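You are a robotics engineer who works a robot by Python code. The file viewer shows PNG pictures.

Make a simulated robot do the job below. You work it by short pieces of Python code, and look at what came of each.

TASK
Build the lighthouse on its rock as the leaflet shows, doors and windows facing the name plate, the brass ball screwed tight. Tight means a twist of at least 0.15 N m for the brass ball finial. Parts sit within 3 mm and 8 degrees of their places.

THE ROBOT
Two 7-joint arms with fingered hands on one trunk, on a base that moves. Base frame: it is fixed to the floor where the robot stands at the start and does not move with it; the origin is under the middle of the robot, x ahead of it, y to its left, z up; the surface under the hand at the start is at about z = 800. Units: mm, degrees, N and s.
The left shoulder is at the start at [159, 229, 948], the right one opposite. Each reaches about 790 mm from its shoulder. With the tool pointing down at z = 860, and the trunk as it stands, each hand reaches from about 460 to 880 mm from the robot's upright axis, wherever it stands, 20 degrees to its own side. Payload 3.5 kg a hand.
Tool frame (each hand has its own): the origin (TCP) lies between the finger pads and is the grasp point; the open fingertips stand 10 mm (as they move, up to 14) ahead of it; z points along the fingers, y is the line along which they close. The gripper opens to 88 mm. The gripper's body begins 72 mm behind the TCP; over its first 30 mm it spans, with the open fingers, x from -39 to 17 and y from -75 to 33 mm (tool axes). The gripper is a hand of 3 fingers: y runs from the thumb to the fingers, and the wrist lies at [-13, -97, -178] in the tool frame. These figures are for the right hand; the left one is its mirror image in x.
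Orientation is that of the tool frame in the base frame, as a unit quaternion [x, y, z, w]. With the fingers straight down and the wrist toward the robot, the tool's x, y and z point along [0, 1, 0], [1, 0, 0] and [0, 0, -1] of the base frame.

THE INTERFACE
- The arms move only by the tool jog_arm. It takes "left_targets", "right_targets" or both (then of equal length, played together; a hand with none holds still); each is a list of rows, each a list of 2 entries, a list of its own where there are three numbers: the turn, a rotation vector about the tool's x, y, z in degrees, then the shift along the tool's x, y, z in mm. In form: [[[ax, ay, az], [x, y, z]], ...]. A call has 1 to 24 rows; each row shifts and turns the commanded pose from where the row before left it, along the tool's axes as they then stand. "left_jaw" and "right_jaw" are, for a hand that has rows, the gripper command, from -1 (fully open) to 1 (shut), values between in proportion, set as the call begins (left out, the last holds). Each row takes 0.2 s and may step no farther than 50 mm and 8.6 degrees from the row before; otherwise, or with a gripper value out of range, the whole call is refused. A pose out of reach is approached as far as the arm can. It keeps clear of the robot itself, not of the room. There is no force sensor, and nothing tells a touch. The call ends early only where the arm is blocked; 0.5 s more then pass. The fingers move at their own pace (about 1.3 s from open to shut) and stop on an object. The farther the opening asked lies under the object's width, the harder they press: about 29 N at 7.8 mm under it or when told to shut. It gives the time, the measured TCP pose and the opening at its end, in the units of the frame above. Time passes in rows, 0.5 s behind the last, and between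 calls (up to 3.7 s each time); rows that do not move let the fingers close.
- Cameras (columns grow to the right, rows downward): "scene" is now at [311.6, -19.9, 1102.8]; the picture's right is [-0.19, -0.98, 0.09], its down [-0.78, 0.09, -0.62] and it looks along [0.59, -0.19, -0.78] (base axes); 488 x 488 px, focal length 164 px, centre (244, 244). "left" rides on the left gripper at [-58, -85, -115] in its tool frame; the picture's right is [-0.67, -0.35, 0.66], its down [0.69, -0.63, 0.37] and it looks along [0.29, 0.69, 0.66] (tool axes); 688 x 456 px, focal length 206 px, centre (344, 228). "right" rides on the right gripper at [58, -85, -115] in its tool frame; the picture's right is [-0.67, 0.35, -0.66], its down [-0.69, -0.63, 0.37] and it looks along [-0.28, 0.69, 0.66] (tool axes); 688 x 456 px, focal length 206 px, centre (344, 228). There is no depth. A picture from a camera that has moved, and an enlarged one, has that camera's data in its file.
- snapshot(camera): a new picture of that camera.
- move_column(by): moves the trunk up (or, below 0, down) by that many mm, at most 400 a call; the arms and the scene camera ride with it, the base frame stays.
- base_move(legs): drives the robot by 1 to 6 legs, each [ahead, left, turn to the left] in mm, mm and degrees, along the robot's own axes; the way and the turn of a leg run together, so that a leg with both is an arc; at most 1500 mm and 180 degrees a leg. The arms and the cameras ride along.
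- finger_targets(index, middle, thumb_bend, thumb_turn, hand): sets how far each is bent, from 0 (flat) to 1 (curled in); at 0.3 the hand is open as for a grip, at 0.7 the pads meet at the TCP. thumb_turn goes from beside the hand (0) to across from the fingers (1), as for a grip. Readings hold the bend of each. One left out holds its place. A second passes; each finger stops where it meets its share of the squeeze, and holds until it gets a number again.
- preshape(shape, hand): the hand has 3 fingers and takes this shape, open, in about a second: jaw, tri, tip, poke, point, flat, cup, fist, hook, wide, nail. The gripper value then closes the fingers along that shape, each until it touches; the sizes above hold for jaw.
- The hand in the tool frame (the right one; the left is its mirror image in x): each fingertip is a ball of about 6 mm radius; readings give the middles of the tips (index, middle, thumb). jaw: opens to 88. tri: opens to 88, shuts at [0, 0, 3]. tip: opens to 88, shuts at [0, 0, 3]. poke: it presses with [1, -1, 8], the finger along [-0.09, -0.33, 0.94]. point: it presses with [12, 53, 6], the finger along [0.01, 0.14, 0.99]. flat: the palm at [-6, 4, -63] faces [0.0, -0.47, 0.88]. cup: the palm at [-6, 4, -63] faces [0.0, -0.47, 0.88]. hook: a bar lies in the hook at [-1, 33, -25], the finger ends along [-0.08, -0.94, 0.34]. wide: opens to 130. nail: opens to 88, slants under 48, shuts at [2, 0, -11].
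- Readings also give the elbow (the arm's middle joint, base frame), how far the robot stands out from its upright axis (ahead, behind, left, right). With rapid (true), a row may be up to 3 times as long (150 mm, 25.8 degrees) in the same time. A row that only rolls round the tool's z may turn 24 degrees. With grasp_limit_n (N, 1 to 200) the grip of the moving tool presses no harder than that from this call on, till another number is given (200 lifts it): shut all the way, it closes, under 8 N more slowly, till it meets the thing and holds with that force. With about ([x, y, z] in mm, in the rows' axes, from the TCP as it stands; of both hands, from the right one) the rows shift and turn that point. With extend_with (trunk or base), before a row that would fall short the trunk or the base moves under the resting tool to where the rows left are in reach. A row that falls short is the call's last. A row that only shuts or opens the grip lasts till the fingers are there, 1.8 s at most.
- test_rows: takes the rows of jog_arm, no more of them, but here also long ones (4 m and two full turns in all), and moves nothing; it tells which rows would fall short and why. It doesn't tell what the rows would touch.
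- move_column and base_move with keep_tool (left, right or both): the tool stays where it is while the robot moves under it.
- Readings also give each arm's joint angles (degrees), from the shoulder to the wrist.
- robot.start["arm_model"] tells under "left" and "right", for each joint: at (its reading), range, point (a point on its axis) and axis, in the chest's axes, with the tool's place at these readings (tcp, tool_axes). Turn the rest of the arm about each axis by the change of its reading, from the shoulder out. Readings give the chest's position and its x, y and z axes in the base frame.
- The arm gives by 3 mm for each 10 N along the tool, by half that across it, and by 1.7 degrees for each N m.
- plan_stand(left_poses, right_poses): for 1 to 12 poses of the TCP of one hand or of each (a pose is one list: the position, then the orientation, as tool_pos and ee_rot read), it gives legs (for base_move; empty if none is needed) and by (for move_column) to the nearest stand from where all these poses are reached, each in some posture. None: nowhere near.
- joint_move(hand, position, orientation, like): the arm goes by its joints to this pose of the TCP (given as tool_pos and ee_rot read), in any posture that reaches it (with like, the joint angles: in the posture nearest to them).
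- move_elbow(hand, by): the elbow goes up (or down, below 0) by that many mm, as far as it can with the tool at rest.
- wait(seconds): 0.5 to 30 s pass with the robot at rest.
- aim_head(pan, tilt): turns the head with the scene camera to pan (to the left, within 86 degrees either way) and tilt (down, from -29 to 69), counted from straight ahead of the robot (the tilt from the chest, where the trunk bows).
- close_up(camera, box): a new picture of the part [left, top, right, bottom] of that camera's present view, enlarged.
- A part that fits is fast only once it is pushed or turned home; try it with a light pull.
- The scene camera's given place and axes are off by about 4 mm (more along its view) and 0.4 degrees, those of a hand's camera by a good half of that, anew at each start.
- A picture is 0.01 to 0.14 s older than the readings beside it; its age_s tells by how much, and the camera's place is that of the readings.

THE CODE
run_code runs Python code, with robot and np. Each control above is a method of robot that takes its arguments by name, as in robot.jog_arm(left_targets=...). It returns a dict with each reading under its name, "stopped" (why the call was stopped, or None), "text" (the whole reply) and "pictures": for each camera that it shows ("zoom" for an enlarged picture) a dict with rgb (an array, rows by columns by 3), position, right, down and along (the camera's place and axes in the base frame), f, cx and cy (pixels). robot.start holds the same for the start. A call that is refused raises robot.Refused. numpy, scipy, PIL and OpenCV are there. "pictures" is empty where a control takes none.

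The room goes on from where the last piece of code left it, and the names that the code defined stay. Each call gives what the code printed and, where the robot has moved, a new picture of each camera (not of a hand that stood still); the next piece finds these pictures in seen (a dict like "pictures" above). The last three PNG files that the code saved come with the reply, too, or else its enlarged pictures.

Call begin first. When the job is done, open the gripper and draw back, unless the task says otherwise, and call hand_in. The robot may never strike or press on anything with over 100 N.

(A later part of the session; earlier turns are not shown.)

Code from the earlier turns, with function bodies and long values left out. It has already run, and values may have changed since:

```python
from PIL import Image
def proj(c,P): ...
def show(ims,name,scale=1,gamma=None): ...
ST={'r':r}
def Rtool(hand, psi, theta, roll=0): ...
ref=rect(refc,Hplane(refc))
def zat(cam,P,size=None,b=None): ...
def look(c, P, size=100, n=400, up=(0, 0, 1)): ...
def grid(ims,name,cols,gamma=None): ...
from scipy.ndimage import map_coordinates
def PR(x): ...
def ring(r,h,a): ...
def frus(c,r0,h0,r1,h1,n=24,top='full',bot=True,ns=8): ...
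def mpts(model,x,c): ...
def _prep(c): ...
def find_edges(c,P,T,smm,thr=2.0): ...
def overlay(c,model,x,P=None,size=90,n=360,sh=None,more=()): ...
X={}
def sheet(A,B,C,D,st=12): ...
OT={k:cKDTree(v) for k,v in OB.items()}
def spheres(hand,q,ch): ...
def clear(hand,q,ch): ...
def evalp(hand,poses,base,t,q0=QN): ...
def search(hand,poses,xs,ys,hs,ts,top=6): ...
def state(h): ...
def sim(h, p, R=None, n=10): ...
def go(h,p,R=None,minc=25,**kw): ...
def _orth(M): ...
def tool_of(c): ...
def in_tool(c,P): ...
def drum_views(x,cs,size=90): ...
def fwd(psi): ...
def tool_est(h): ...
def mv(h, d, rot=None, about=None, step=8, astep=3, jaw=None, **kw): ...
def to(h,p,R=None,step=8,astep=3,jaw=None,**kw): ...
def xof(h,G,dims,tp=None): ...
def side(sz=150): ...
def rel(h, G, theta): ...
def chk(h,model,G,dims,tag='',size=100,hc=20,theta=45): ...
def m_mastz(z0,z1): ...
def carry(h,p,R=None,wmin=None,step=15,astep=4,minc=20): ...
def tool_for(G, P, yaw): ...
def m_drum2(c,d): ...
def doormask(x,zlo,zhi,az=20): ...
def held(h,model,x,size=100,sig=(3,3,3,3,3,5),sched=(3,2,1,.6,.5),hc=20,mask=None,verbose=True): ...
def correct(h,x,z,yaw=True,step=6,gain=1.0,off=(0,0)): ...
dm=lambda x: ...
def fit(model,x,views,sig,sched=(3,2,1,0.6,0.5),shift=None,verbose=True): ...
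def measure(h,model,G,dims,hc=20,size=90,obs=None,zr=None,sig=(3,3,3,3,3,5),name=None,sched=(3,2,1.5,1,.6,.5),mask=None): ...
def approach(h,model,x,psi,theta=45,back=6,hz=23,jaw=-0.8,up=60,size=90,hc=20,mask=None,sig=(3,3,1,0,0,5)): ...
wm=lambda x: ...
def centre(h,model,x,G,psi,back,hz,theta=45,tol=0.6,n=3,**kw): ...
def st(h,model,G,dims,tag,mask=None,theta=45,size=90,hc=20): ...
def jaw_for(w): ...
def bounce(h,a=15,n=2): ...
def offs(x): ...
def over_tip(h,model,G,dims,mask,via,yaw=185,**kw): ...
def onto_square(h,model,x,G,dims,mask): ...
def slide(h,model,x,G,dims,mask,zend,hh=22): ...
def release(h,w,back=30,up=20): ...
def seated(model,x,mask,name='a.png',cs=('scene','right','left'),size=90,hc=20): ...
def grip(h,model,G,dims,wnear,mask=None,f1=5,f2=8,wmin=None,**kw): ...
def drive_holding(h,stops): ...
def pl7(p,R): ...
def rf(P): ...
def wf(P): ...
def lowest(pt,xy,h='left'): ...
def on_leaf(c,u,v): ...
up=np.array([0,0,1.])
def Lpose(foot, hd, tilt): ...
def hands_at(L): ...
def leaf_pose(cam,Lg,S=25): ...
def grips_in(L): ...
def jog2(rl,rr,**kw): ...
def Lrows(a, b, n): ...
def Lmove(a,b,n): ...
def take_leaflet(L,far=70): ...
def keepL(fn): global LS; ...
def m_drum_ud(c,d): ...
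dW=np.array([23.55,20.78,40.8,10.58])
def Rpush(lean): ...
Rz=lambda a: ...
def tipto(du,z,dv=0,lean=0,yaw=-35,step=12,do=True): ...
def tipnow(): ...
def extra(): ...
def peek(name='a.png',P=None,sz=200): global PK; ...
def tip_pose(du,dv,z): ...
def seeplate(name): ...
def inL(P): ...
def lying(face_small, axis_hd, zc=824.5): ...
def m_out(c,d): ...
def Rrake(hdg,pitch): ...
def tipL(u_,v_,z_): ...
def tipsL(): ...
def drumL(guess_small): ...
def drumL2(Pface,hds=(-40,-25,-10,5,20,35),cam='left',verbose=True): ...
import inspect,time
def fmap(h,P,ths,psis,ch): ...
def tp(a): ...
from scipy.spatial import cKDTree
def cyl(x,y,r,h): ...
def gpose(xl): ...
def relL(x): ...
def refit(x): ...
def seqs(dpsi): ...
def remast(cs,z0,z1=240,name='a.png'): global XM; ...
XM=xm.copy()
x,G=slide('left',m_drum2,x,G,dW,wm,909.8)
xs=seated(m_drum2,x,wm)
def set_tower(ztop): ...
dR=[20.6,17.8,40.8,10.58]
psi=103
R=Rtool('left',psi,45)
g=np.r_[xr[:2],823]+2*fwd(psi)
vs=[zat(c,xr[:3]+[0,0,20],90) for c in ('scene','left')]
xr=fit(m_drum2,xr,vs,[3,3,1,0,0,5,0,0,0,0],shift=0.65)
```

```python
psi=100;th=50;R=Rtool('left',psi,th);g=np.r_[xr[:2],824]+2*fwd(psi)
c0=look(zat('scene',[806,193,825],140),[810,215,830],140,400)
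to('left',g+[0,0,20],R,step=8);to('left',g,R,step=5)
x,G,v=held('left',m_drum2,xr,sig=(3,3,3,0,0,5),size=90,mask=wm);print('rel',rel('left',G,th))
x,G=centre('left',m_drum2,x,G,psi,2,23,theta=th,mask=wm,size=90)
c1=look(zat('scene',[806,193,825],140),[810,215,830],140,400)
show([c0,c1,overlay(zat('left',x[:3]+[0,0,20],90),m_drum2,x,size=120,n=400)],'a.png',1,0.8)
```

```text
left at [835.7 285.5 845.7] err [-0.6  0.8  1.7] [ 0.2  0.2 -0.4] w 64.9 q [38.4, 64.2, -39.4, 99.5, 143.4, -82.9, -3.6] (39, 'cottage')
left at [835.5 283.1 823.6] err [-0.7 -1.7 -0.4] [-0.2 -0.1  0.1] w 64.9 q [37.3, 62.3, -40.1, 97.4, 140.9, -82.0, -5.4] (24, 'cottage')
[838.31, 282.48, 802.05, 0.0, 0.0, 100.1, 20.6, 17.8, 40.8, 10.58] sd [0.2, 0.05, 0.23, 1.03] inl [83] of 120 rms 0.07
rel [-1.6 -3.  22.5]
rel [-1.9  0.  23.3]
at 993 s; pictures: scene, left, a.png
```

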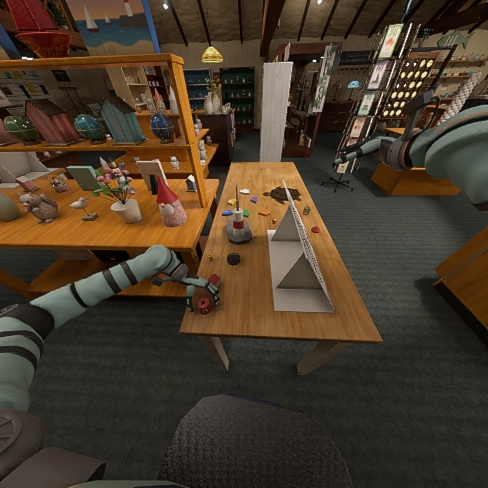

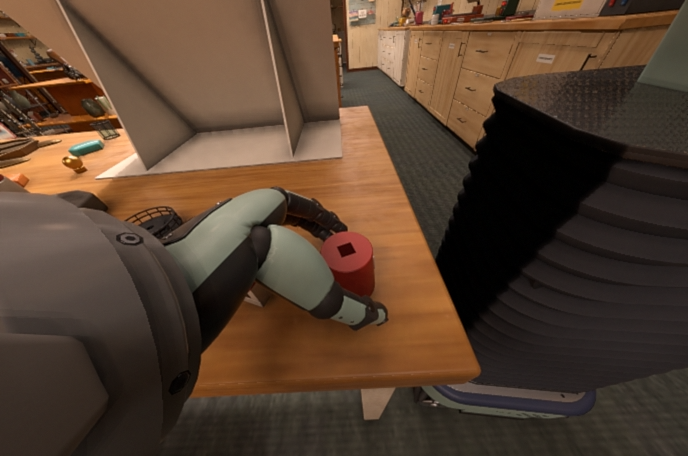

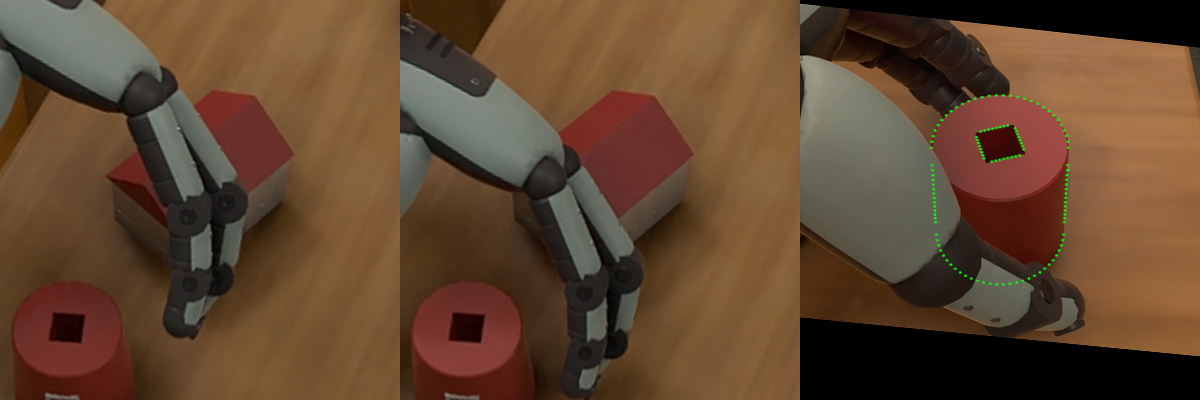

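```python
G=grip('left',m_drum2,G,dR,48,mask=wm,wmin=28,theta=50)
carry('left',*tool_for(G,[820,255,870],100),minc=15)
carry('left',*tool_for(G,[730,150,940],125),astep=5)
carry('left',*tool_for(G,[705,70,1010],165),astep=5)
x,G=over_tip('left',m_drum2,G,dR,wm,[[700,20,1095]])
```

```text
closed t 995.5 w 34.0 rel [-1.2 -2.  23.3] z 801.3 tilt [ 0.8 -0.1] yaw 101.5 inl [80] [[-6.7, 20.3, 2.4], [9.8, 23.5, 2.7], [0.2, -25.1, 1.7]]
lifted t 997.2 w 32.9 rel [-1.6 -2.5 23.2] z 810.3 tilt [ 1.5 -0.5] yaw 101.5 inl [81] [[-4.9, 20.5, 2.5], [9.4, 23.4, 2.7], [0.2, -25.1, 1.7]]
tested t 1004.0 w 31.6 rel [-1.3 -3.4 22.8] z 810.7 tilt [ 1.3 -0.1] yaw 102.4 inl [83] [[-4.9, 20.5, 2.5], [8.7, 21.3, 2.3], [0.7, -25.3, 3.3]]
left at [815.4 255.5 893.2] err [-1.  -0.9  0.4] [-0.   0.4  0.3] w 31.6 q [47.8, 63.3, -40.1, 96.5, 147.2, -88.0, 1.8] (75, 'cottage')
left at [725.8 149.6 963.3] err [-0.4 -0.2  0.6] [-0.1 -0.4  0. ] w 31.0 q [64.6, 55.8, -43.3, 84.2, 133.1, -74.6, 22.2] (150, 'cottage')
left at [ 702.4   64.8 1033.1] err [ 0.2 -2.6  0.3] [-0.1  0.2 -0.3] w 31.0 q [78.4, 61.6, -54.7, 89.8, 98.6, -54.3, 71.0] (126, 'mast')
left at [ 697.2   18.8 1118.3] err [-1.1  2.3  0.5] [-0.1  0.1  0.1] w 31.0 q [92.7, 59.2, -59.0, 83.8, 90.1, -67.4, 100.3] (139, 'mast')
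left at [ 692.2  -66.2 1109.9] err [-0.4  0.5 -2.9] [ 0.2 -0.3  0.2] w 31.1 q [95.8, 44.6, -56.1, 50.5, 94.8, -64.1, 76.0] (88, 'mast')
off [-1.9  0.6] z 1085.4 tilt [-0.4  1.6] yaw 0.8 | inl [74, 97, 69] mast [-0.03, 0.59] G [15.8 -2.4 17.8] w 31.1 t 1014.4
off [ 0.3 -0.5] z 1079.8 tilt [0.  0.4] yaw -0.2 | inl [80, 92, 80] mast [0.02, 0.56] G [15.7 -2.6 17.6] w 31.1 t 1015.2
at 1015 s; pictures: scene, left, b.png, a.png
```

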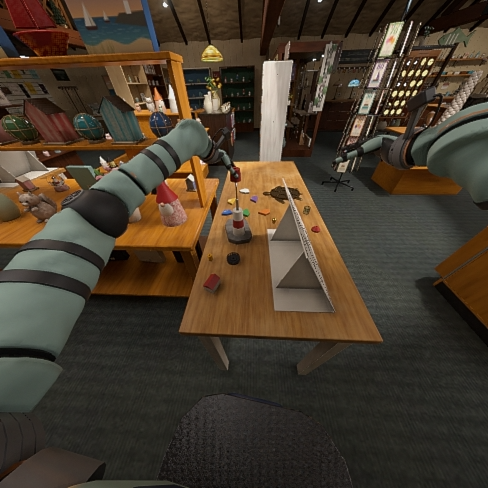

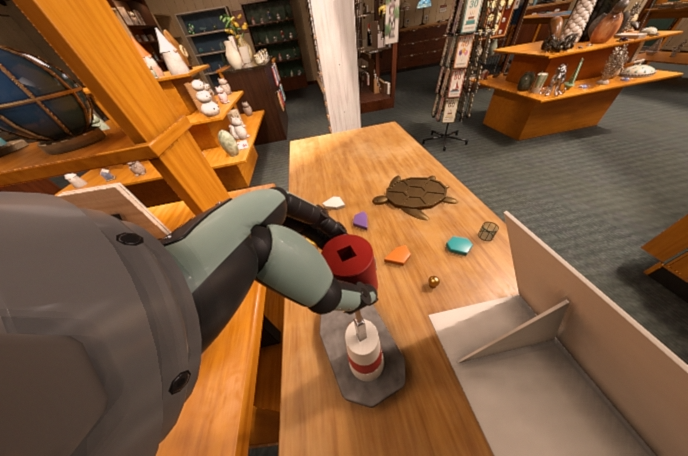

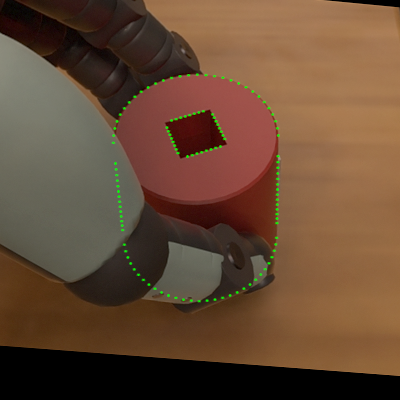

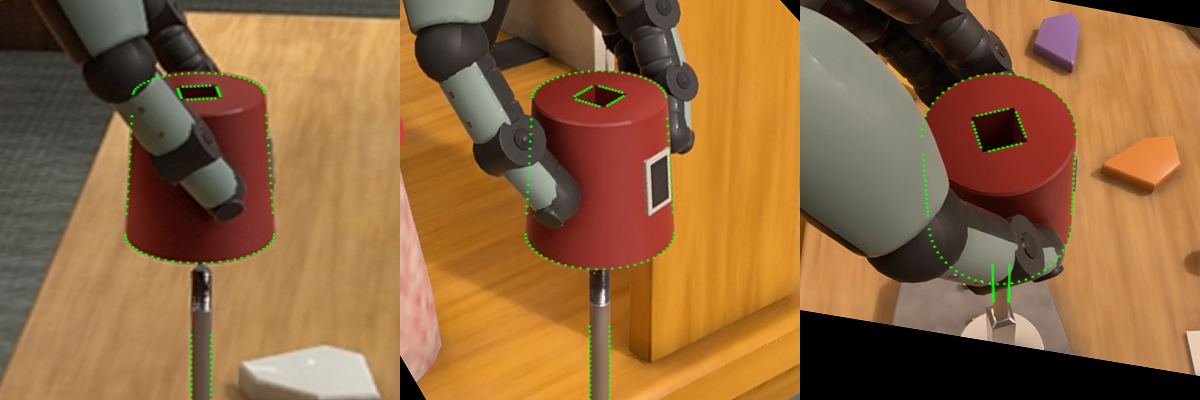

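```python
x,G=onto_square('left',m_drum2,x,G,dR,wm)
x,G=slide('left',m_drum2,x,G,dR,wm,952.0)
print(state('left'),ST['r']['left_elbow'])
if x[2]<954.5:
    release('left',64)
    xs=seated(m_drum2,x,wm);X['rsmall_seated']=xs;print(state('left'))
```

```text
off [ 0.7 -0.3] z 1060.5 tilt [ 0.  -0.1] yaw 0.1 | inl [86, 100, 81] mast [0.05, 0.7] G [15.7 -2.4 17.9] w 31.1 t 1016.2
off [0.3 0.9] z 1007.6 tilt [0.2 0.2] yaw 0.3 | inl [85, 92, 76] mast [-0.07, 0.69] G [15.7 -2.5 17.9] w 31.1 t 1018.0
off [-0.2 -0.3] z 1006.3 tilt [-0.2  0.2] yaw -0.2 | inl [80, 90, 75] mast [-0.08, 0.59] G [15.7 -2.4 18. ] w 31.1 t 1018.7
off [-0.3 -0. ] z 993.4 tilt [ 0.1 -0.9] yaw -0.5 | inl [84, 87, 75] mast [-0.19, 0.55] G [16.1 -2.5 17.7] w 31.1 t 1020.4
off [-0.5 -0.1] z 979.4 tilt [-0.  -0.4] yaw -0.2 | inl [80, 96, 76] mast [-0.37, 0.65] G [16.1 -2.6 17.6] w 31.1 t 1021.6
off [-0.2 -0.2] z 955.1 tilt [-0.2 -0.2] yaw -0.3 | inl [56, 87, 65] mast [-0.19, 0.45] G [15.9 -2.6 17.7] w 31.1 t 1023.0
off [ 0.2 -0.2] z 953.4 tilt [-0.6 -0.4] yaw -1.3 | inl [79, 79, 59] mast [-0.26, 0.74] G [15.6 -3.2 16.6] w 31.4 t 1023.7
(28, 'mast') [976.9, 266.4, 1108.0]
[694.41, -64.54, 952.69, -0.2, 0.13, -174.91, 20.6, 17.8, 40.8, 10.58] sd [0.13, 0.36, 0.23, 0.1, 0.1, 0.94] inl [93, 92, 108] of 120 rms 0.08
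(115, 'mast')
at 1028 s; pictures: scene, left, b.png, a.png
```

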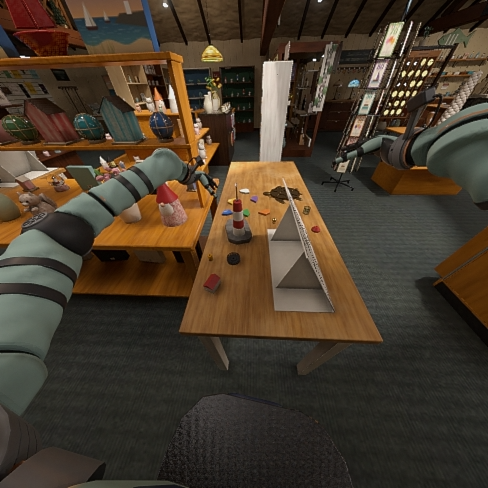

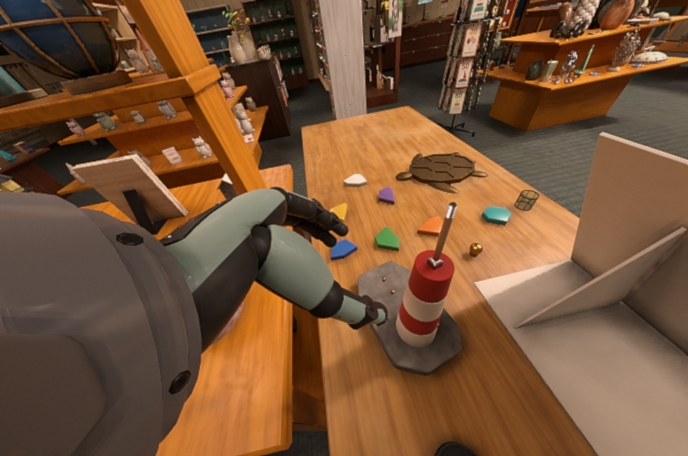

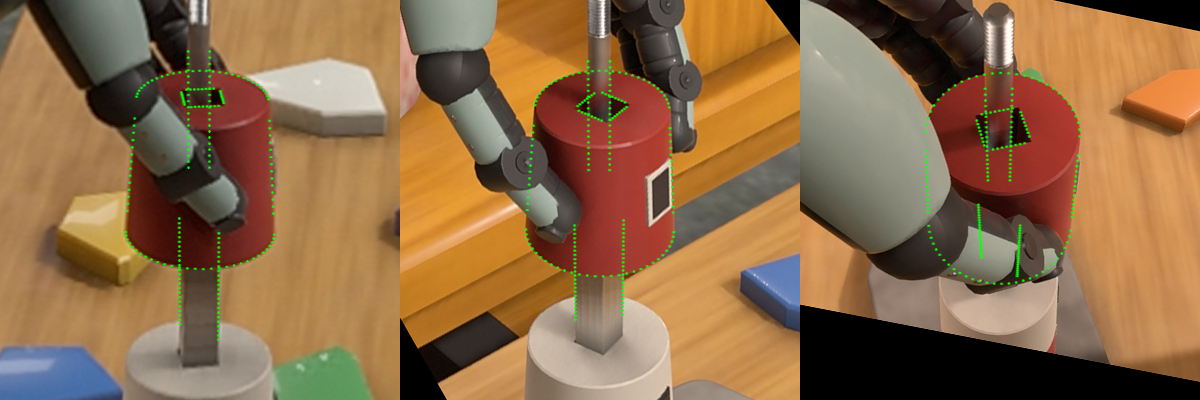

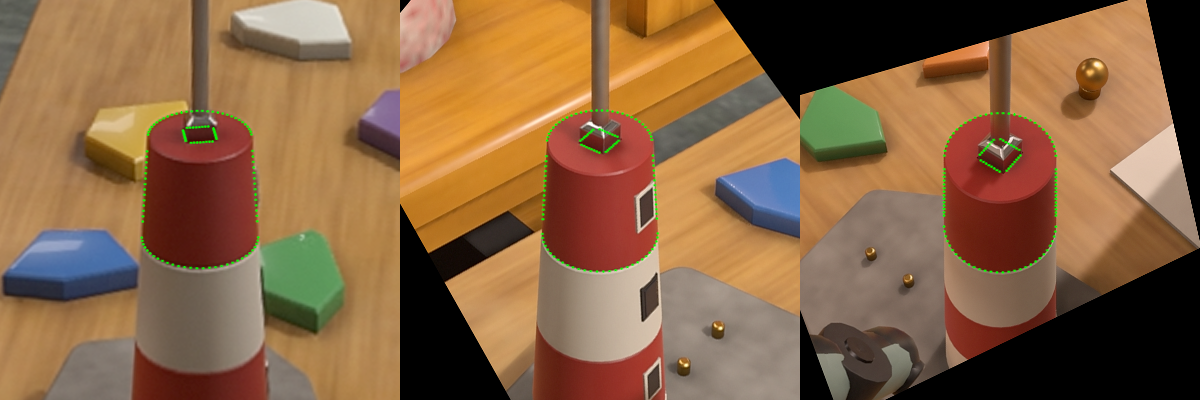

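```python
ST['ztop']=994-829;set_tower(994)
go('left',[790,60,980],Rtool('left',190,45),step=25,jaw=-1)
go('left',[800,90,900],Rtool('left',190,45),step=20)
vs=[zat(c,[729.5,83.6,810],90) for c in ('scene','left')]
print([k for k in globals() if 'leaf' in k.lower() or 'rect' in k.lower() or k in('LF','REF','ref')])
show([look(v,[729.5,83.6,810],80,550) for v in vs],'a.png',1,0.55)
import os;print([f for f in os.listdir('.') if f.endswith('png')])
```

```text
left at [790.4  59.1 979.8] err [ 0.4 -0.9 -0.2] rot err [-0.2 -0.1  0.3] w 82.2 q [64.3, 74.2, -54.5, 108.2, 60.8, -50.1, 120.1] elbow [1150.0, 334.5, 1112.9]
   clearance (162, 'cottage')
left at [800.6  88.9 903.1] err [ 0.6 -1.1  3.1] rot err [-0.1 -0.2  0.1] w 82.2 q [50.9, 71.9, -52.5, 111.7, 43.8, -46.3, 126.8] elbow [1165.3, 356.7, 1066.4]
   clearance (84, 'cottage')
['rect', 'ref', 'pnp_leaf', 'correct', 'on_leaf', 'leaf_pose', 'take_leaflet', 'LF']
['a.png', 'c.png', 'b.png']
at 1031 s; pictures: scene, left, a.png
```

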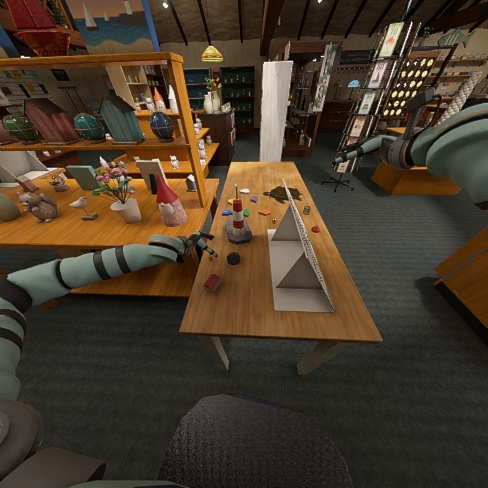

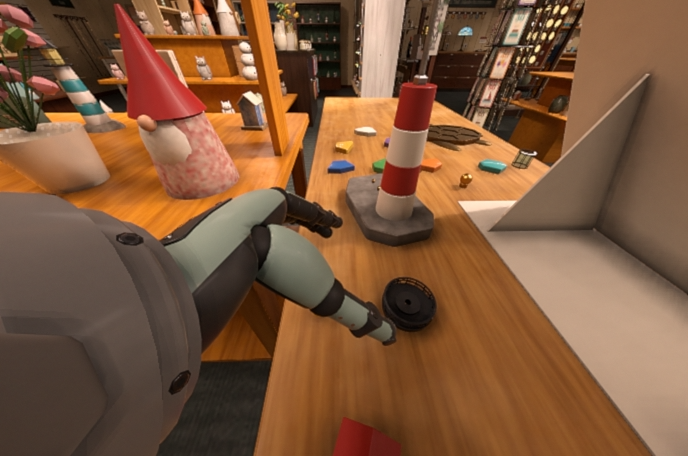

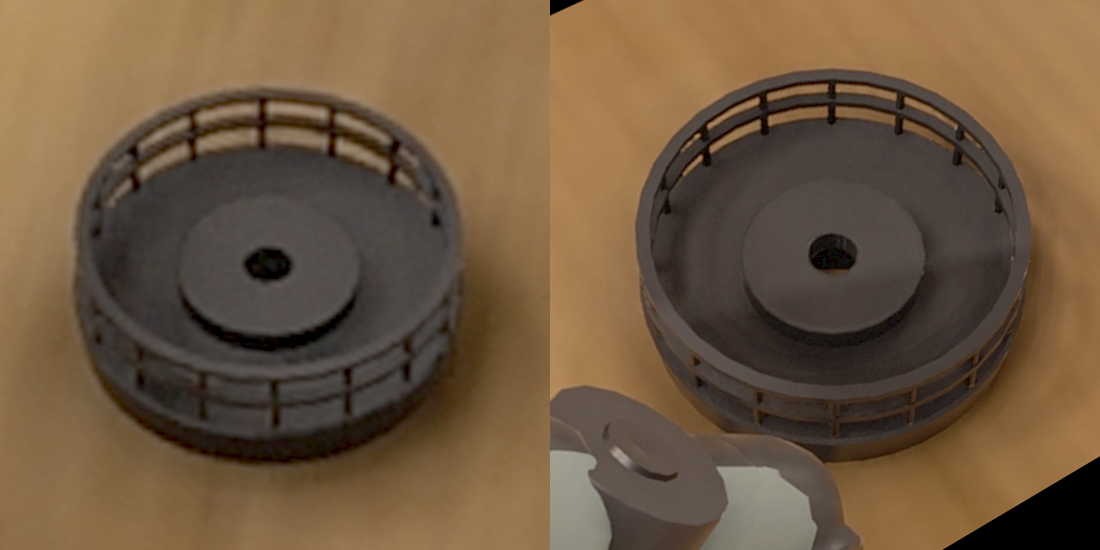

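```python
print(type(ref),getattr(ref,'shape',None));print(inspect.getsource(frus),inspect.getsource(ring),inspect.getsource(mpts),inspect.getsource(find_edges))
im=np.asarray(ref)
if im.dtype!=np.uint8: im=(255*(im-im.min())/(im.max()-im.min())).astype(np.uint8)
Image.fromarray(im).resize((im.shape[1]*2,im.shape[0]*2),Image.BICUBIC).save('a.png')
```

```text
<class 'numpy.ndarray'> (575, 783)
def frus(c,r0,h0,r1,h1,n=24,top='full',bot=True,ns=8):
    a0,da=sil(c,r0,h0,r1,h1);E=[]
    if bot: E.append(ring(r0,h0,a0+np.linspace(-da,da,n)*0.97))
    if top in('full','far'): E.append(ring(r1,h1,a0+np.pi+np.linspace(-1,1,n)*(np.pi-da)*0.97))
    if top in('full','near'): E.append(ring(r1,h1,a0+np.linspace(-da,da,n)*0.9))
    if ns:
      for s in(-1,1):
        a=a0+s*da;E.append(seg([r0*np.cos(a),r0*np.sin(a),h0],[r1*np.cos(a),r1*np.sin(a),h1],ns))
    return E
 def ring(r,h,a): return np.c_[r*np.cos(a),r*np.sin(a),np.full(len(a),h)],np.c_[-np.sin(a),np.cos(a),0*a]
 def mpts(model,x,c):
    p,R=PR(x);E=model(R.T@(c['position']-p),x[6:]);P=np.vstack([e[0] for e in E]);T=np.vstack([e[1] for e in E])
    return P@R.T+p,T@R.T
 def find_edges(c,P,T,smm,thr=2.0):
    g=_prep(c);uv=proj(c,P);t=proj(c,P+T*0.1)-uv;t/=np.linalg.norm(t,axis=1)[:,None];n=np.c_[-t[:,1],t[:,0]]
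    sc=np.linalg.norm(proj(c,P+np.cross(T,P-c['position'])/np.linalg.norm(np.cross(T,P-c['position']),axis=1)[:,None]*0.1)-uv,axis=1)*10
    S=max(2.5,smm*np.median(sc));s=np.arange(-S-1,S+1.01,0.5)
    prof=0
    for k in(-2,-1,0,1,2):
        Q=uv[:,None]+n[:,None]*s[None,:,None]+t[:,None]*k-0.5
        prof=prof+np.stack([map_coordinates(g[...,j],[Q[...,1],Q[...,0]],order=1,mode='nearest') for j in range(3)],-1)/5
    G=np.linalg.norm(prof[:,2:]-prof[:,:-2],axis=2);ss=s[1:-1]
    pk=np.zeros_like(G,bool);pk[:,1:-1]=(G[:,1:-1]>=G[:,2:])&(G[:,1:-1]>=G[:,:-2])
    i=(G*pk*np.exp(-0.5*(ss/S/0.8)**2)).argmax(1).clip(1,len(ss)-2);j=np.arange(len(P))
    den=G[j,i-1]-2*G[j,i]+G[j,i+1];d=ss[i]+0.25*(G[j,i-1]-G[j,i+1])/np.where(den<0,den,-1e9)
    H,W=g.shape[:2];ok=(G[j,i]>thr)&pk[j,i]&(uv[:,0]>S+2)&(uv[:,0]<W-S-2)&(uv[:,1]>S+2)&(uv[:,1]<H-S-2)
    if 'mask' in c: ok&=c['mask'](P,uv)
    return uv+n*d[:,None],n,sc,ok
at 1031 s; pictures: a.png
```

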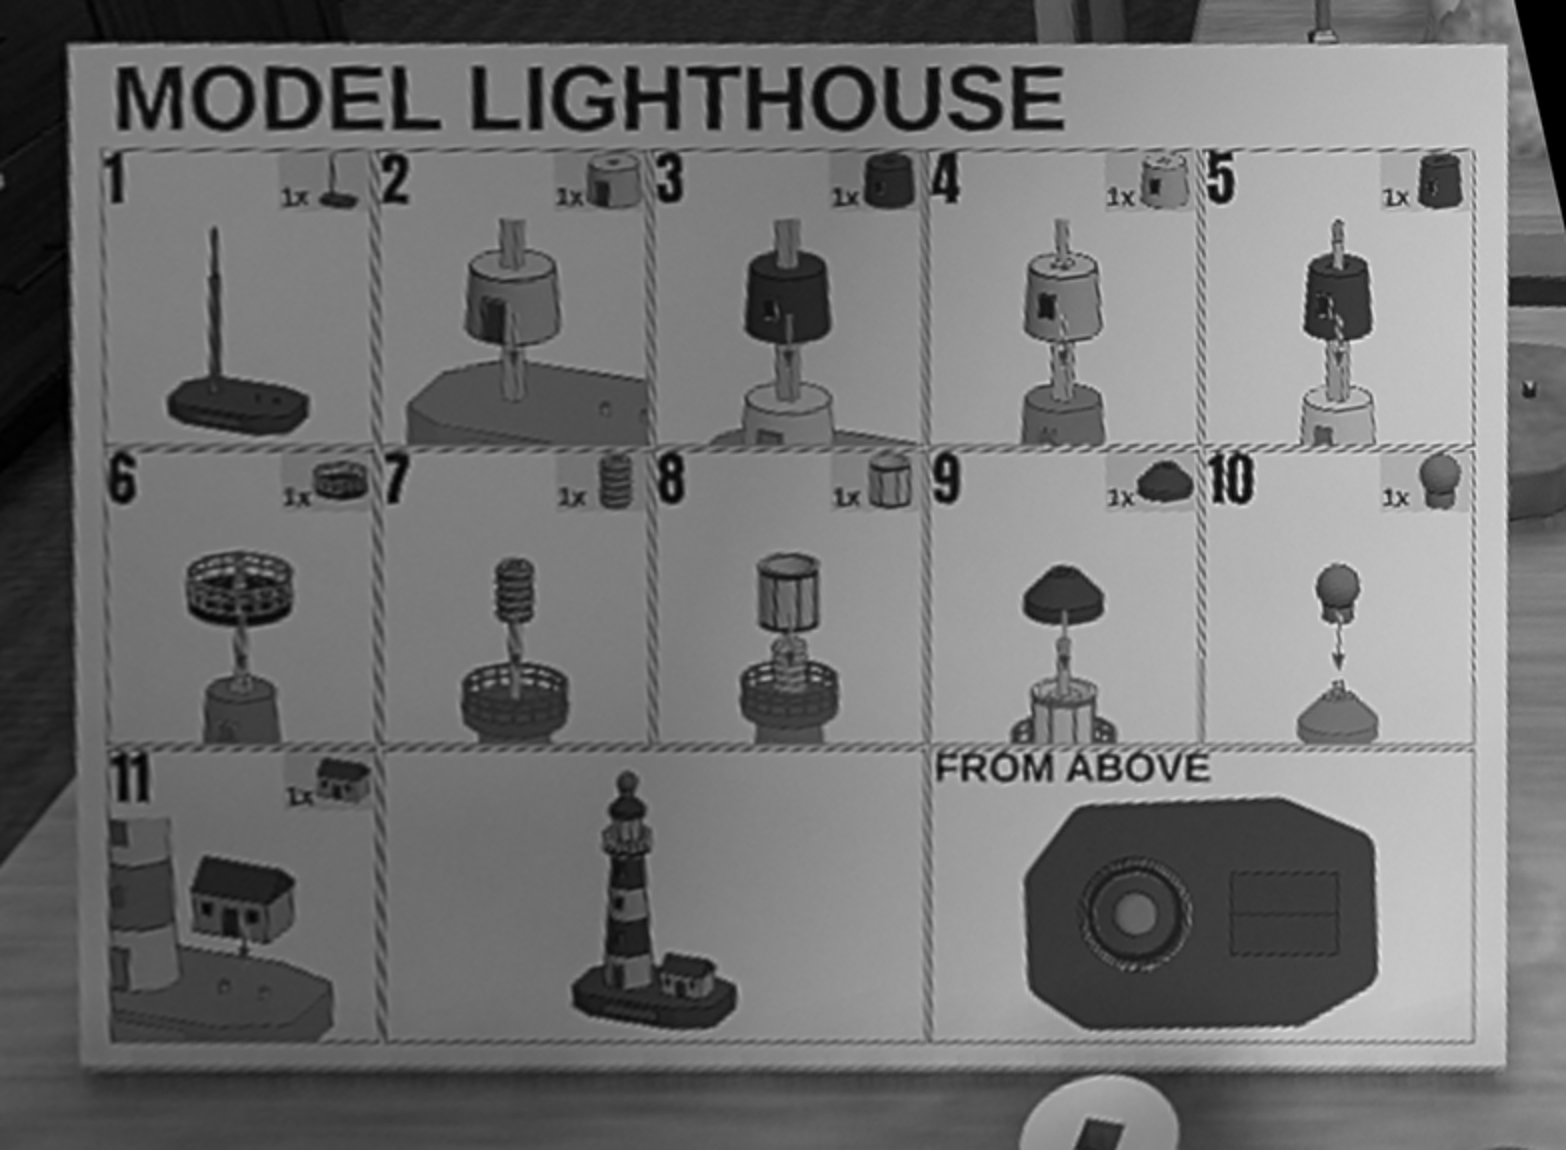

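```python
def m_gal(c,d):
    R,H,Ri,rb,hb,rh=d[:6];a0=np.arctan2(c[1],c[0]);A=np.linspace(0,2*np.pi,48,endpoint=False)
    E=[ring(R,0,a0+np.linspace(-1.2,1.2,24)),ring(R,H,a0+np.pi+np.linspace(-1.6,1.6,32)),ring(Ri,H,a0+np.linspace(-1.3,1.3,20))]
    el=np.degrees(np.arctan2(c[2],np.hypot(c[0],c[1])))
    if el>28: E+=[ring(rb,hb,a0+np.linspace(-1.5,1.5,16)),ring(rh,hb,A[::3])]
    return E
for v in vs: v.pop('mask',None)
pts=[(268,264),(833-550,251)]
vv=[look(v,[729.5,83.6,810],80,550) for v in vs]
xg=np.r_[729.5,83.6,800.8,0,0,0,28,16.5,26.3,13,9,3.5]
xg=fit(m_gal,xg,vs,[3,3,0.3,0,0,0,2,3,2,2,3,1],(2,1.5,1,.7,.5,.4,.4),shift=0.65)
show([overlay(v,m_gal,xg,xg[:3]+[0,0,9],80,550,s) for v,s in zip(vs,ST['sh'])],'a.png',1,0.55)
```

```text
[730.41, 83.99, 800.85, 0.0, 0.0, 0.0, 27.76, 19.48, 27.64, 13.28, 11.8, 3.22] sd [0.12, 0.3, 0.28, 0.08, 0.24, 0.09, 0.09, 0.18, 0.06] inl [98, 47] of 108 rms 0.10
at 1031 s; pictures: a.png
```

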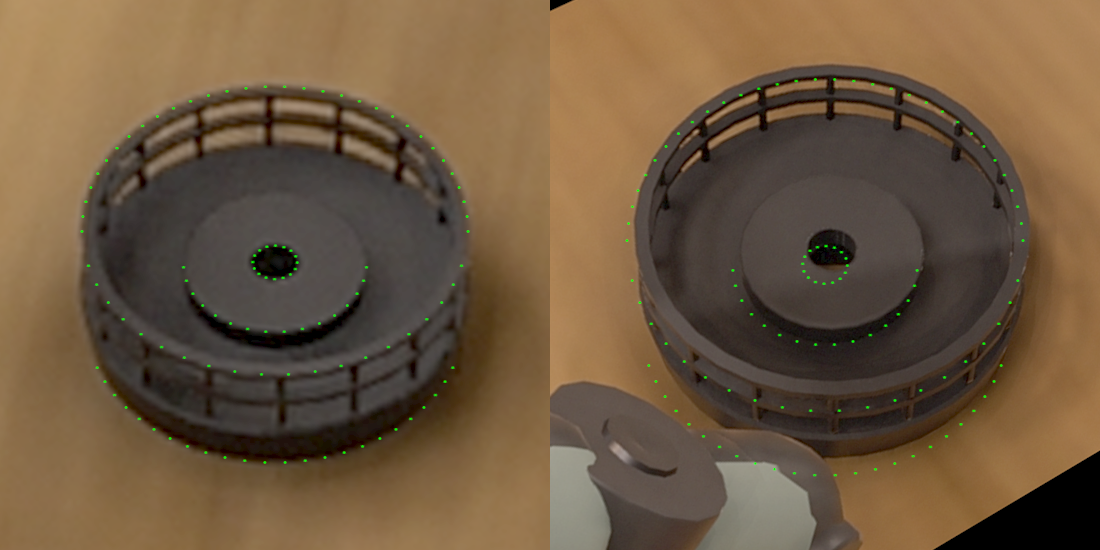

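```python
x1=xg.copy();x1[8]=25.7
xl1=fit(m_gal,x1+np.r_[-0.5,-2.5,np.zeros(10)],[vs[1]],[4,4,0.5,0,0,0,0.01,0.5,1,0.5,0.5,0.3],(3,2,1,.6,.5,.4))
v1=vs[1];i1=overlay(v1,m_gal,xl1,xl1[:3]+[0,0,9],70,500)
go('left',[760,60,890],Rtool('left',170,60),step=20)
v2=zat('left',xg[:3]+[0,0,10],80)
xl2=fit(m_gal,xl1,[v2],[4,4,0.5,0,0,0,0.01,0.5,1,0.5,0.5,0.3],(4,3,2,1,.6,.5,.4))
show([i1,overlay(v2,m_gal,xl2,xl2[:3]+[0,0,9],70,500),look(v2,xl2[:3]+[0,0,10],22,500)],'a.png',1,0.5)
```

```text
[727.24, 82.84, 800.89, 0.0, 0.0, 0.0, 27.76, 19.49, 25.87, 13.26, 11.56, 3.5] sd [0.14, 0.15, 0.41, 0.01, 0.21, 0.08, 0.08, 0.2, 0.06] inl [103] of 108 rms 0.08
left at [759.6  63.4 889.1] err [-0.4  3.4 -0.9] rot err [ 0.2  0.4 -0.1] w 82.2 q [71.9, 65.3, -70.7, 94.1, 73.5, -39.9, 83.4] elbow [1102.9, 309.3, 1103.5]
   clearance (90, 'lens')
[730.88, 84.07, 800.76, 0.0, 0.0, 0.0, 27.76, 19.3, 25.93, 13.24, 11.27, 3.61] sd [0.08, 0.1, 0.4, 0.01, 0.26, 0.09, 0.07, 0.26, 0.06] inl [87] of 108 rms 0.07
at 1033 s; pictures: scene, left, a.png
```

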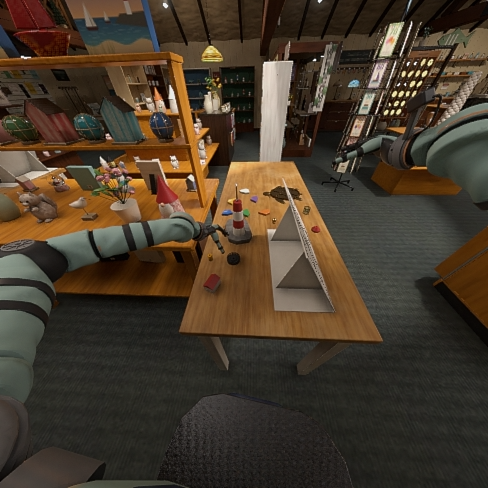

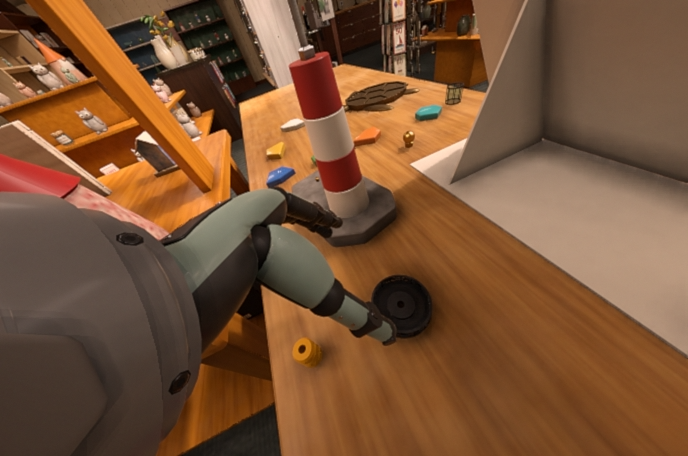

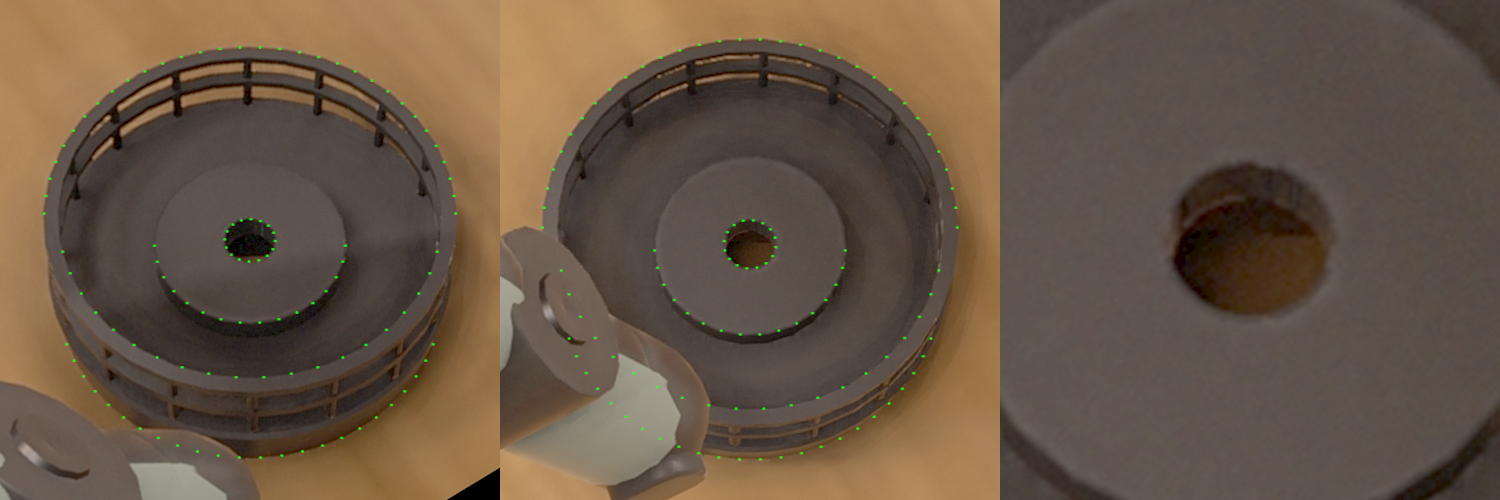

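```python
dG=[27.76,19.4,25.9,13.25,11.4,3.55];xg=np.r_[730.5,84,800.8,0,0,185,dG];psi=200;th=60
OT.pop('gallery',None)
R=Rtool('left',psi,th);g=np.r_[xg[:2],815.5]+0.5*fwd(psi)
go('left',g+[0,0,40],R,step=15)
SG=(3,3,3,0,0,0)
x,G,v=held('left',m_gal,xg,sig=(3,3,1,0,0,0),size=90,hc=10);i0=overlay(v,m_gal,x,size=100,n=450)
g=np.r_[x[:2],815.5]+0.5*fwd(psi)
to('left',g+[0,0,2],R,step=5)
x,G,v=held('left',m_gal,x,sig=SG,size=90,hc=10);print('rel',rel('left',G,th))
show([i0,overlay(v,m_gal,x,size=100,n=450),look(zat('scene',g,150),g,150,450)],'a.png',1,0.6)
```

```text
left at [730.4  81.6 854.8] err [ 0.4 -2.2 -0.7] rot err [ 0.1 -0.1 -0. ] w 82.2 q [67.0, 53.2, -67.3, 101.9, 50.3, -78.2, 143.0] elbow [1061.3, 298.3, 1055.4]
   clearance (50, 'cottage')
[731.26, 83.48, 800.67, 0.0, 0.0, 185.0, 27.76, 19.4, 25.9, 13.25, 11.4, 3.55] sd [0.05, 0.16, 0.27] inl [63] of 108 rms 0.08
left at [729.6  85.7 817.3] err [-1.2  2.4 -0.2] [ 0.1 -0.2 -0.1] w 82.2 q [63.4, 50.6, -68.2, 98.9, 44.4, -74.9, 143.2] (16, 'cottage')
[729.88, 84.36, 799.36, 0.0, 0.0, 185.0, 27.76, 19.4, 25.9, 13.25, 11.4, 3.55] sd [0.05, 0.14, 0.2] inl [75] of 108 rms 0.09
rel [-0.4  1.8 17.5]
at 1037 s; pictures: scene, left, a.png
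```

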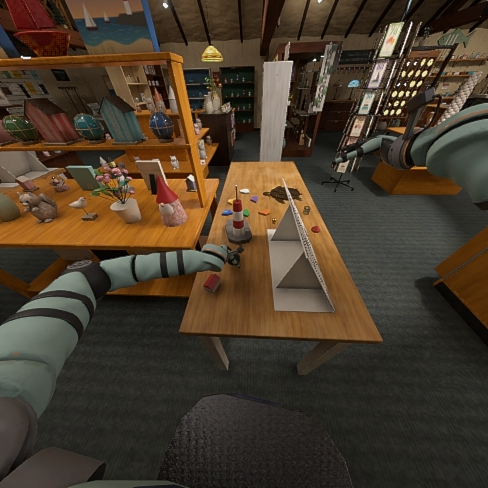

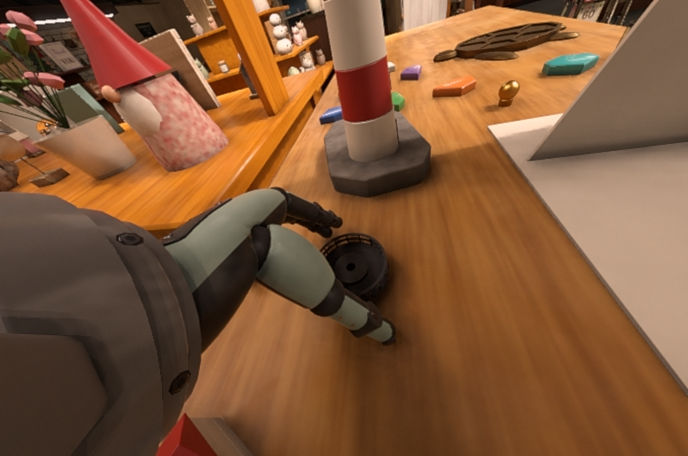

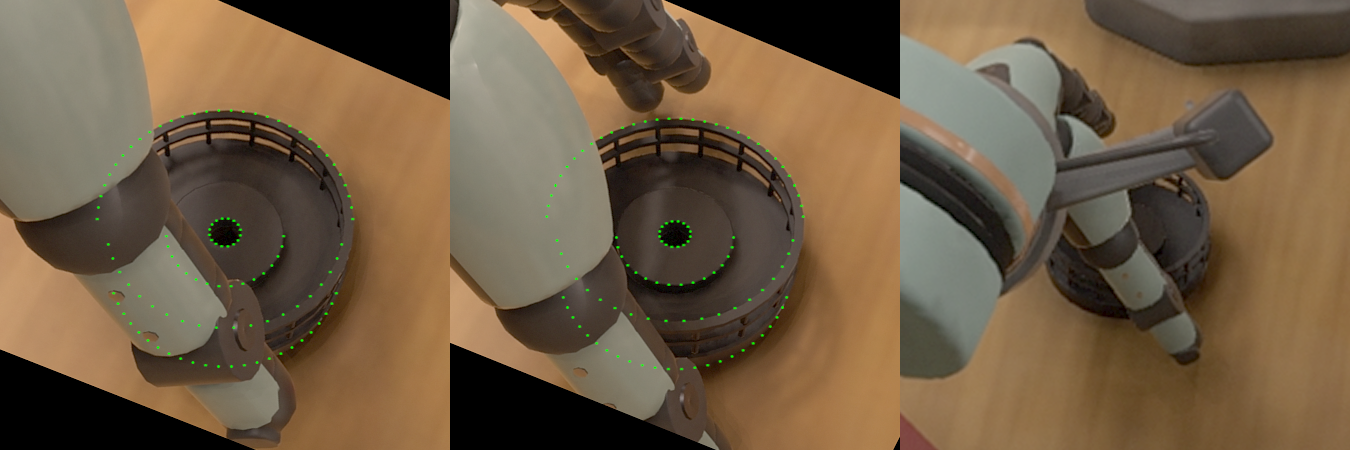

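```python
def held(h,model,x,size=100,sig=(3,3,3,3,3,5),sched=(3,2,1,.6,.5),hc=20,mask=None,verbose=True):
    v=zat(h,PR(x)[0]+[0,0,hc],size)
    if mask: v['mask']=mask(x)
    sig=list(sig)
    if getattr(model,'round',False): sig[5]=0
    x=fit(model,x,[v],sig+[0]*(len(x)-6),sched,verbose=verbose)
    p,R=tool_of(v);pp,RR=PR(x);return x,(R.T@(pp-p),R.T@RR),v
m_gal.round=True
x,G=centre('left',m_gal,x,G,psi,0.5,14.5,theta=th,size=90,hc=10)
G=grip('left',m_gal,G,dG,66,wmin=45,theta=th,hc=10)
```

```text
rel [-0.7 -0.1 14.2]
closed t 1041.7 w 52.1 rel [-1.1  0.1 14.5] z 800.8 tilt [-0.1 -0.2] yaw -174.9 inl [77] [[-5.2, 30.7, 3.6], [9.4, 31.9, 3.5], [-0.1, -31.6, 2.5]]
lifted t 1043.3 w 49.7 rel [-1.5 -0.4 14.2] z 810.7 tilt [-0.6  0.9] yaw -174.9 inl [73] [[-5.2, 30.1, 3.5], [8.6, 31.4, 2.8], [0.2, -32.4, 2.1]]
tested t 1050.2 w 49.7 rel [-1.5 -0.4 14.2] z 810.2 tilt [-0.6  1. ] yaw -174.9 inl [70] [[-5.2, 30.1, 3.5], [8.6, 31.4, 2.8], [0.2, -32.4, 2.1]]
at 1050 s; pictures: scene, left, b.png
```

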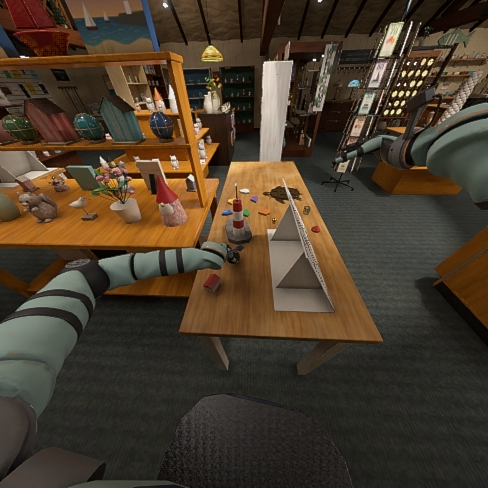

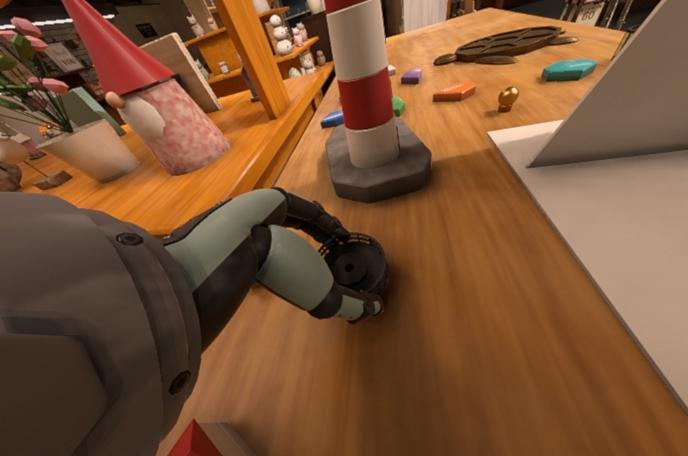

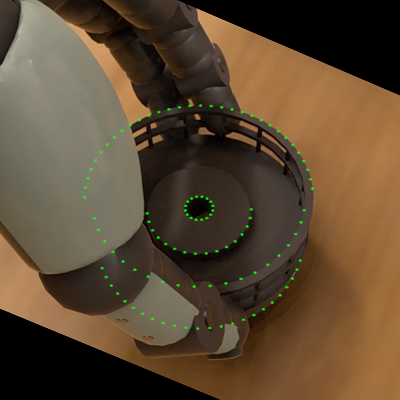

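```python
SR=(3,3,3,3,3,0)
carry('left',*tool_for(G,[725,70,900],183),minc=15)
carry('left',*tool_for(G,[705,30,1092],180),step=20)
carry('left',*tool_for(G,[XM[0],XM[1],1086],180))
x,G=measure('left',m_gal,G,dG,hc=10,sig=SR,name='a.png',sched=(2,1.5,1,.6,.5))
```

```text
left at [724.9  68.8 913.7] err [ 1.5 -0.1 -0.5] [ 0.  -0.1 -0.2] w 49.3 q [73.2, 55.4, -64.4, 101.4, 61.0, -80.4, 135.9] (114, 'cottage')
left at [ 702.6   27.8 1106.6] err [-0.7 -1.2  0.4] [-0.2  0.3  0.2] w 50.0 q [94.0, 54.2, -57.3, 86.1, 86.5, -90.9, 120.4] (147, 'mast')
left at [ 691.9  -63.1 1099.9] err [-0.7  1.2 -0.3] [0.1 0.3 0.1] w 50.5 q [97.5, 40.0, -55.4, 51.4, 82.3, -79.1, 95.8] (83, 'mast')
off [-2.3  0.4] z 1084.3 tilt [-1.2  2.4] yaw -4.8 | inl [48, 31, 72] mast [-0.17, -0.13] G [ 8.6  0.6 12.9] w 50.5 t 1056.5
at 1056 s; pictures: scene, left, a.png
```

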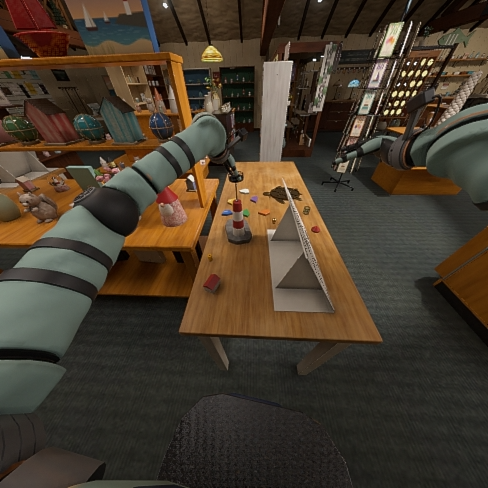

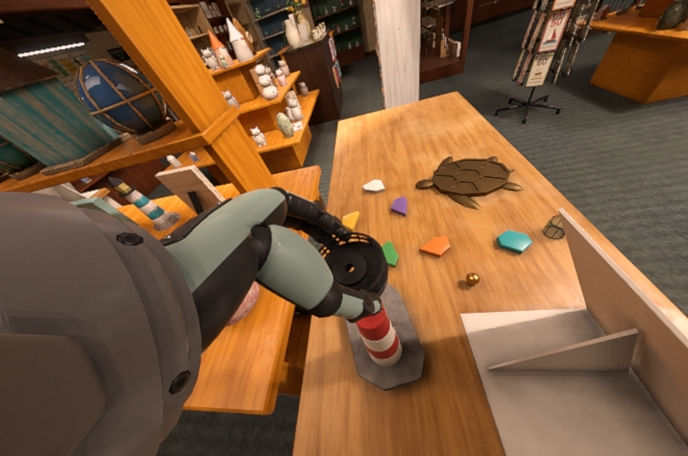

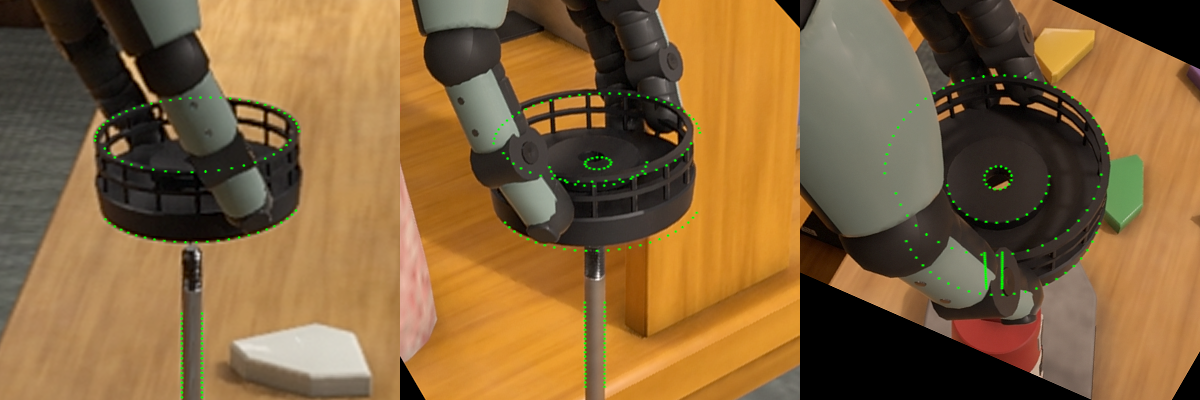

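```python
def coarse(v,model,x,S=4,step=0.25):
    # best image shift of the model's outline, as a 3D offset across the line of sight
    g=_prep(v);P,T=mpts(model,x,v);uv=proj(v,P);t=proj(v,P+T*0.1)-uv;t/=np.linalg.norm(t,axis=1)[:,None];n=np.c_[-t[:,1],t[:,0]]
    c=P.mean(0);d=c-v['position'];d/=np.linalg.norm(d);r=np.cross(d,up);r/=np.linalg.norm(r);u=np.cross(r,d)
    J=np.c_[proj(v,c+r)-proj(v,c),proj(v,c+u)-proj(v,c)];a=np.arange(-S,S+.01,step);A=np.array(np.meshgrid(a,a)).reshape(2,-1).T
    Q=uv[None]+(A@J.T)[:,None]-0.5;e=max(1.0,0.3*np.linalg.norm(J[:,0]))
    f=lambda Q:np.stack([map_coordinates(g[...,j],[Q[...,1],Q[...,0]],order=1,mode='nearest') for j in range(3)],-1)
    s=np.minimum(np.linalg.norm(f(Q+n*e)-f(Q-n*e),axis=-1),40).mean(1);k=s.argmax()
    return A[k],r,u,s[k]
def measure(h,model,G,dims,hc=20,size=90,obs=None,zr=None,sig=(3,3,3,3,3,5),name=None,sched=(1.5,1,.6,.5),mask=None,S=4):
    obs=obs or ('scene','right' if h=='left' else 'left');sig=list(sig)
    if getattr(model,'round',False): sig[5]=0
    x,G2,vh=held(h,model,xof(h,G,dims),size=size,hc=hc,mask=mask,verbose=False,sig=sig,sched=(2,1.5,1,.6,.5))
    vs=[];zb=x[2]-XM[2];mm=m_mastz(*(zr or (max(zb-70,ST.get('ztop',0)+8),zb+110)));ms=[];A=[np.eye(3)/2.0];b=[np.zeros(3)]
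    for c in obs:
        v=zat(c,x[:3]+[0,0,hc-15],size+30)
        fit(mm,XM,[v],[0]*10,(2,1,.6,.5),shift=[1.0],verbose=False);vs.append(dict(v,position=v['position']+ST['sh'][0]));ms.append(round(float(ST['sh'][0]@np.cross([0,0,1],(XM[:3]-v['position']))/np.linalg.norm((XM[:3]-v['position'])[:2])),2))
        if mask: vs[-1]['mask']=mask(x)
        o,r,u,s=coarse(vs[-1],model,x,S);A+=[r[None]/0.2,u[None]/(0.3 if c=='scene' else 0.8)];b+=[[o[0]/0.2],[o[1]/(0.3 if c=='scene' else 0.8)]]
    d=np.linalg.lstsq(np.vstack(A),np.concatenate(b),rcond=None)[0];x[:3]+=d;vh=dict(vh,position=vh['position']+d)
    x=fit(model,x,vs+[vh],list(sig)+[0]*len(dims),sched,shift=[[0,0,0.2 if c=='scene' else 1.0] for c in obs]+[1.5],verbose=False);sh=ST['sh'].copy()
    p,R=tool_of(vh);p=p+sh[-1];pp,RR=PR(x);G2=(R.T@(pp-p),R.T@RR)
    print('off',x[:2]-XM[:2],'z',round(x[2],1),'tilt',x[3:5],'yaw',round((x[5]-XM[5]+180)%360-180,1),'| inl',ST['inl'],'mast',ms,'d',d,'G',G2[0],'w',ST['r'][h+'_gripper_width'],'t',ST['r']['time'])
    ST['mv']=(vs+[vh],sh,mm)
    if name: grid([overlay(v,model,x,x[:3]+[0,0,hc-10],size+20,400,s,more=[(mm,XM)]) for v,s in zip(vs+[vh],sh)],name,3,0.8)
    return x,G2
x,G=measure('left',m_gal,G,dG,hc=10,name='a.png')
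correct('left',x,1076,yaw=False)
x,G=measure('left',m_gal,G,dG,hc=10,name='b.png')
```

```text
off [-2.1  3.2] z 1085.4 tilt [-0.9  2.5] yaw -4.8 | inl [46, 42, 71] mast [-0.17, -0.13] d [-0.1  2.   2.3] G [ 8.5  0.4 12.8] w 50.5 t 1056.5
off [-0.3  0.9] z 1077.4 tilt [ 0.7 -0.4] yaw -4.8 | inl [45, 55, 70] mast [-0.12, 0.05] d [ 1.1  1.1 -0.1] G [ 7.9  0.1 12.5] w 49.6 t 1058.1
at 1058 s; pictures: scene, left, a.png, b.png
```

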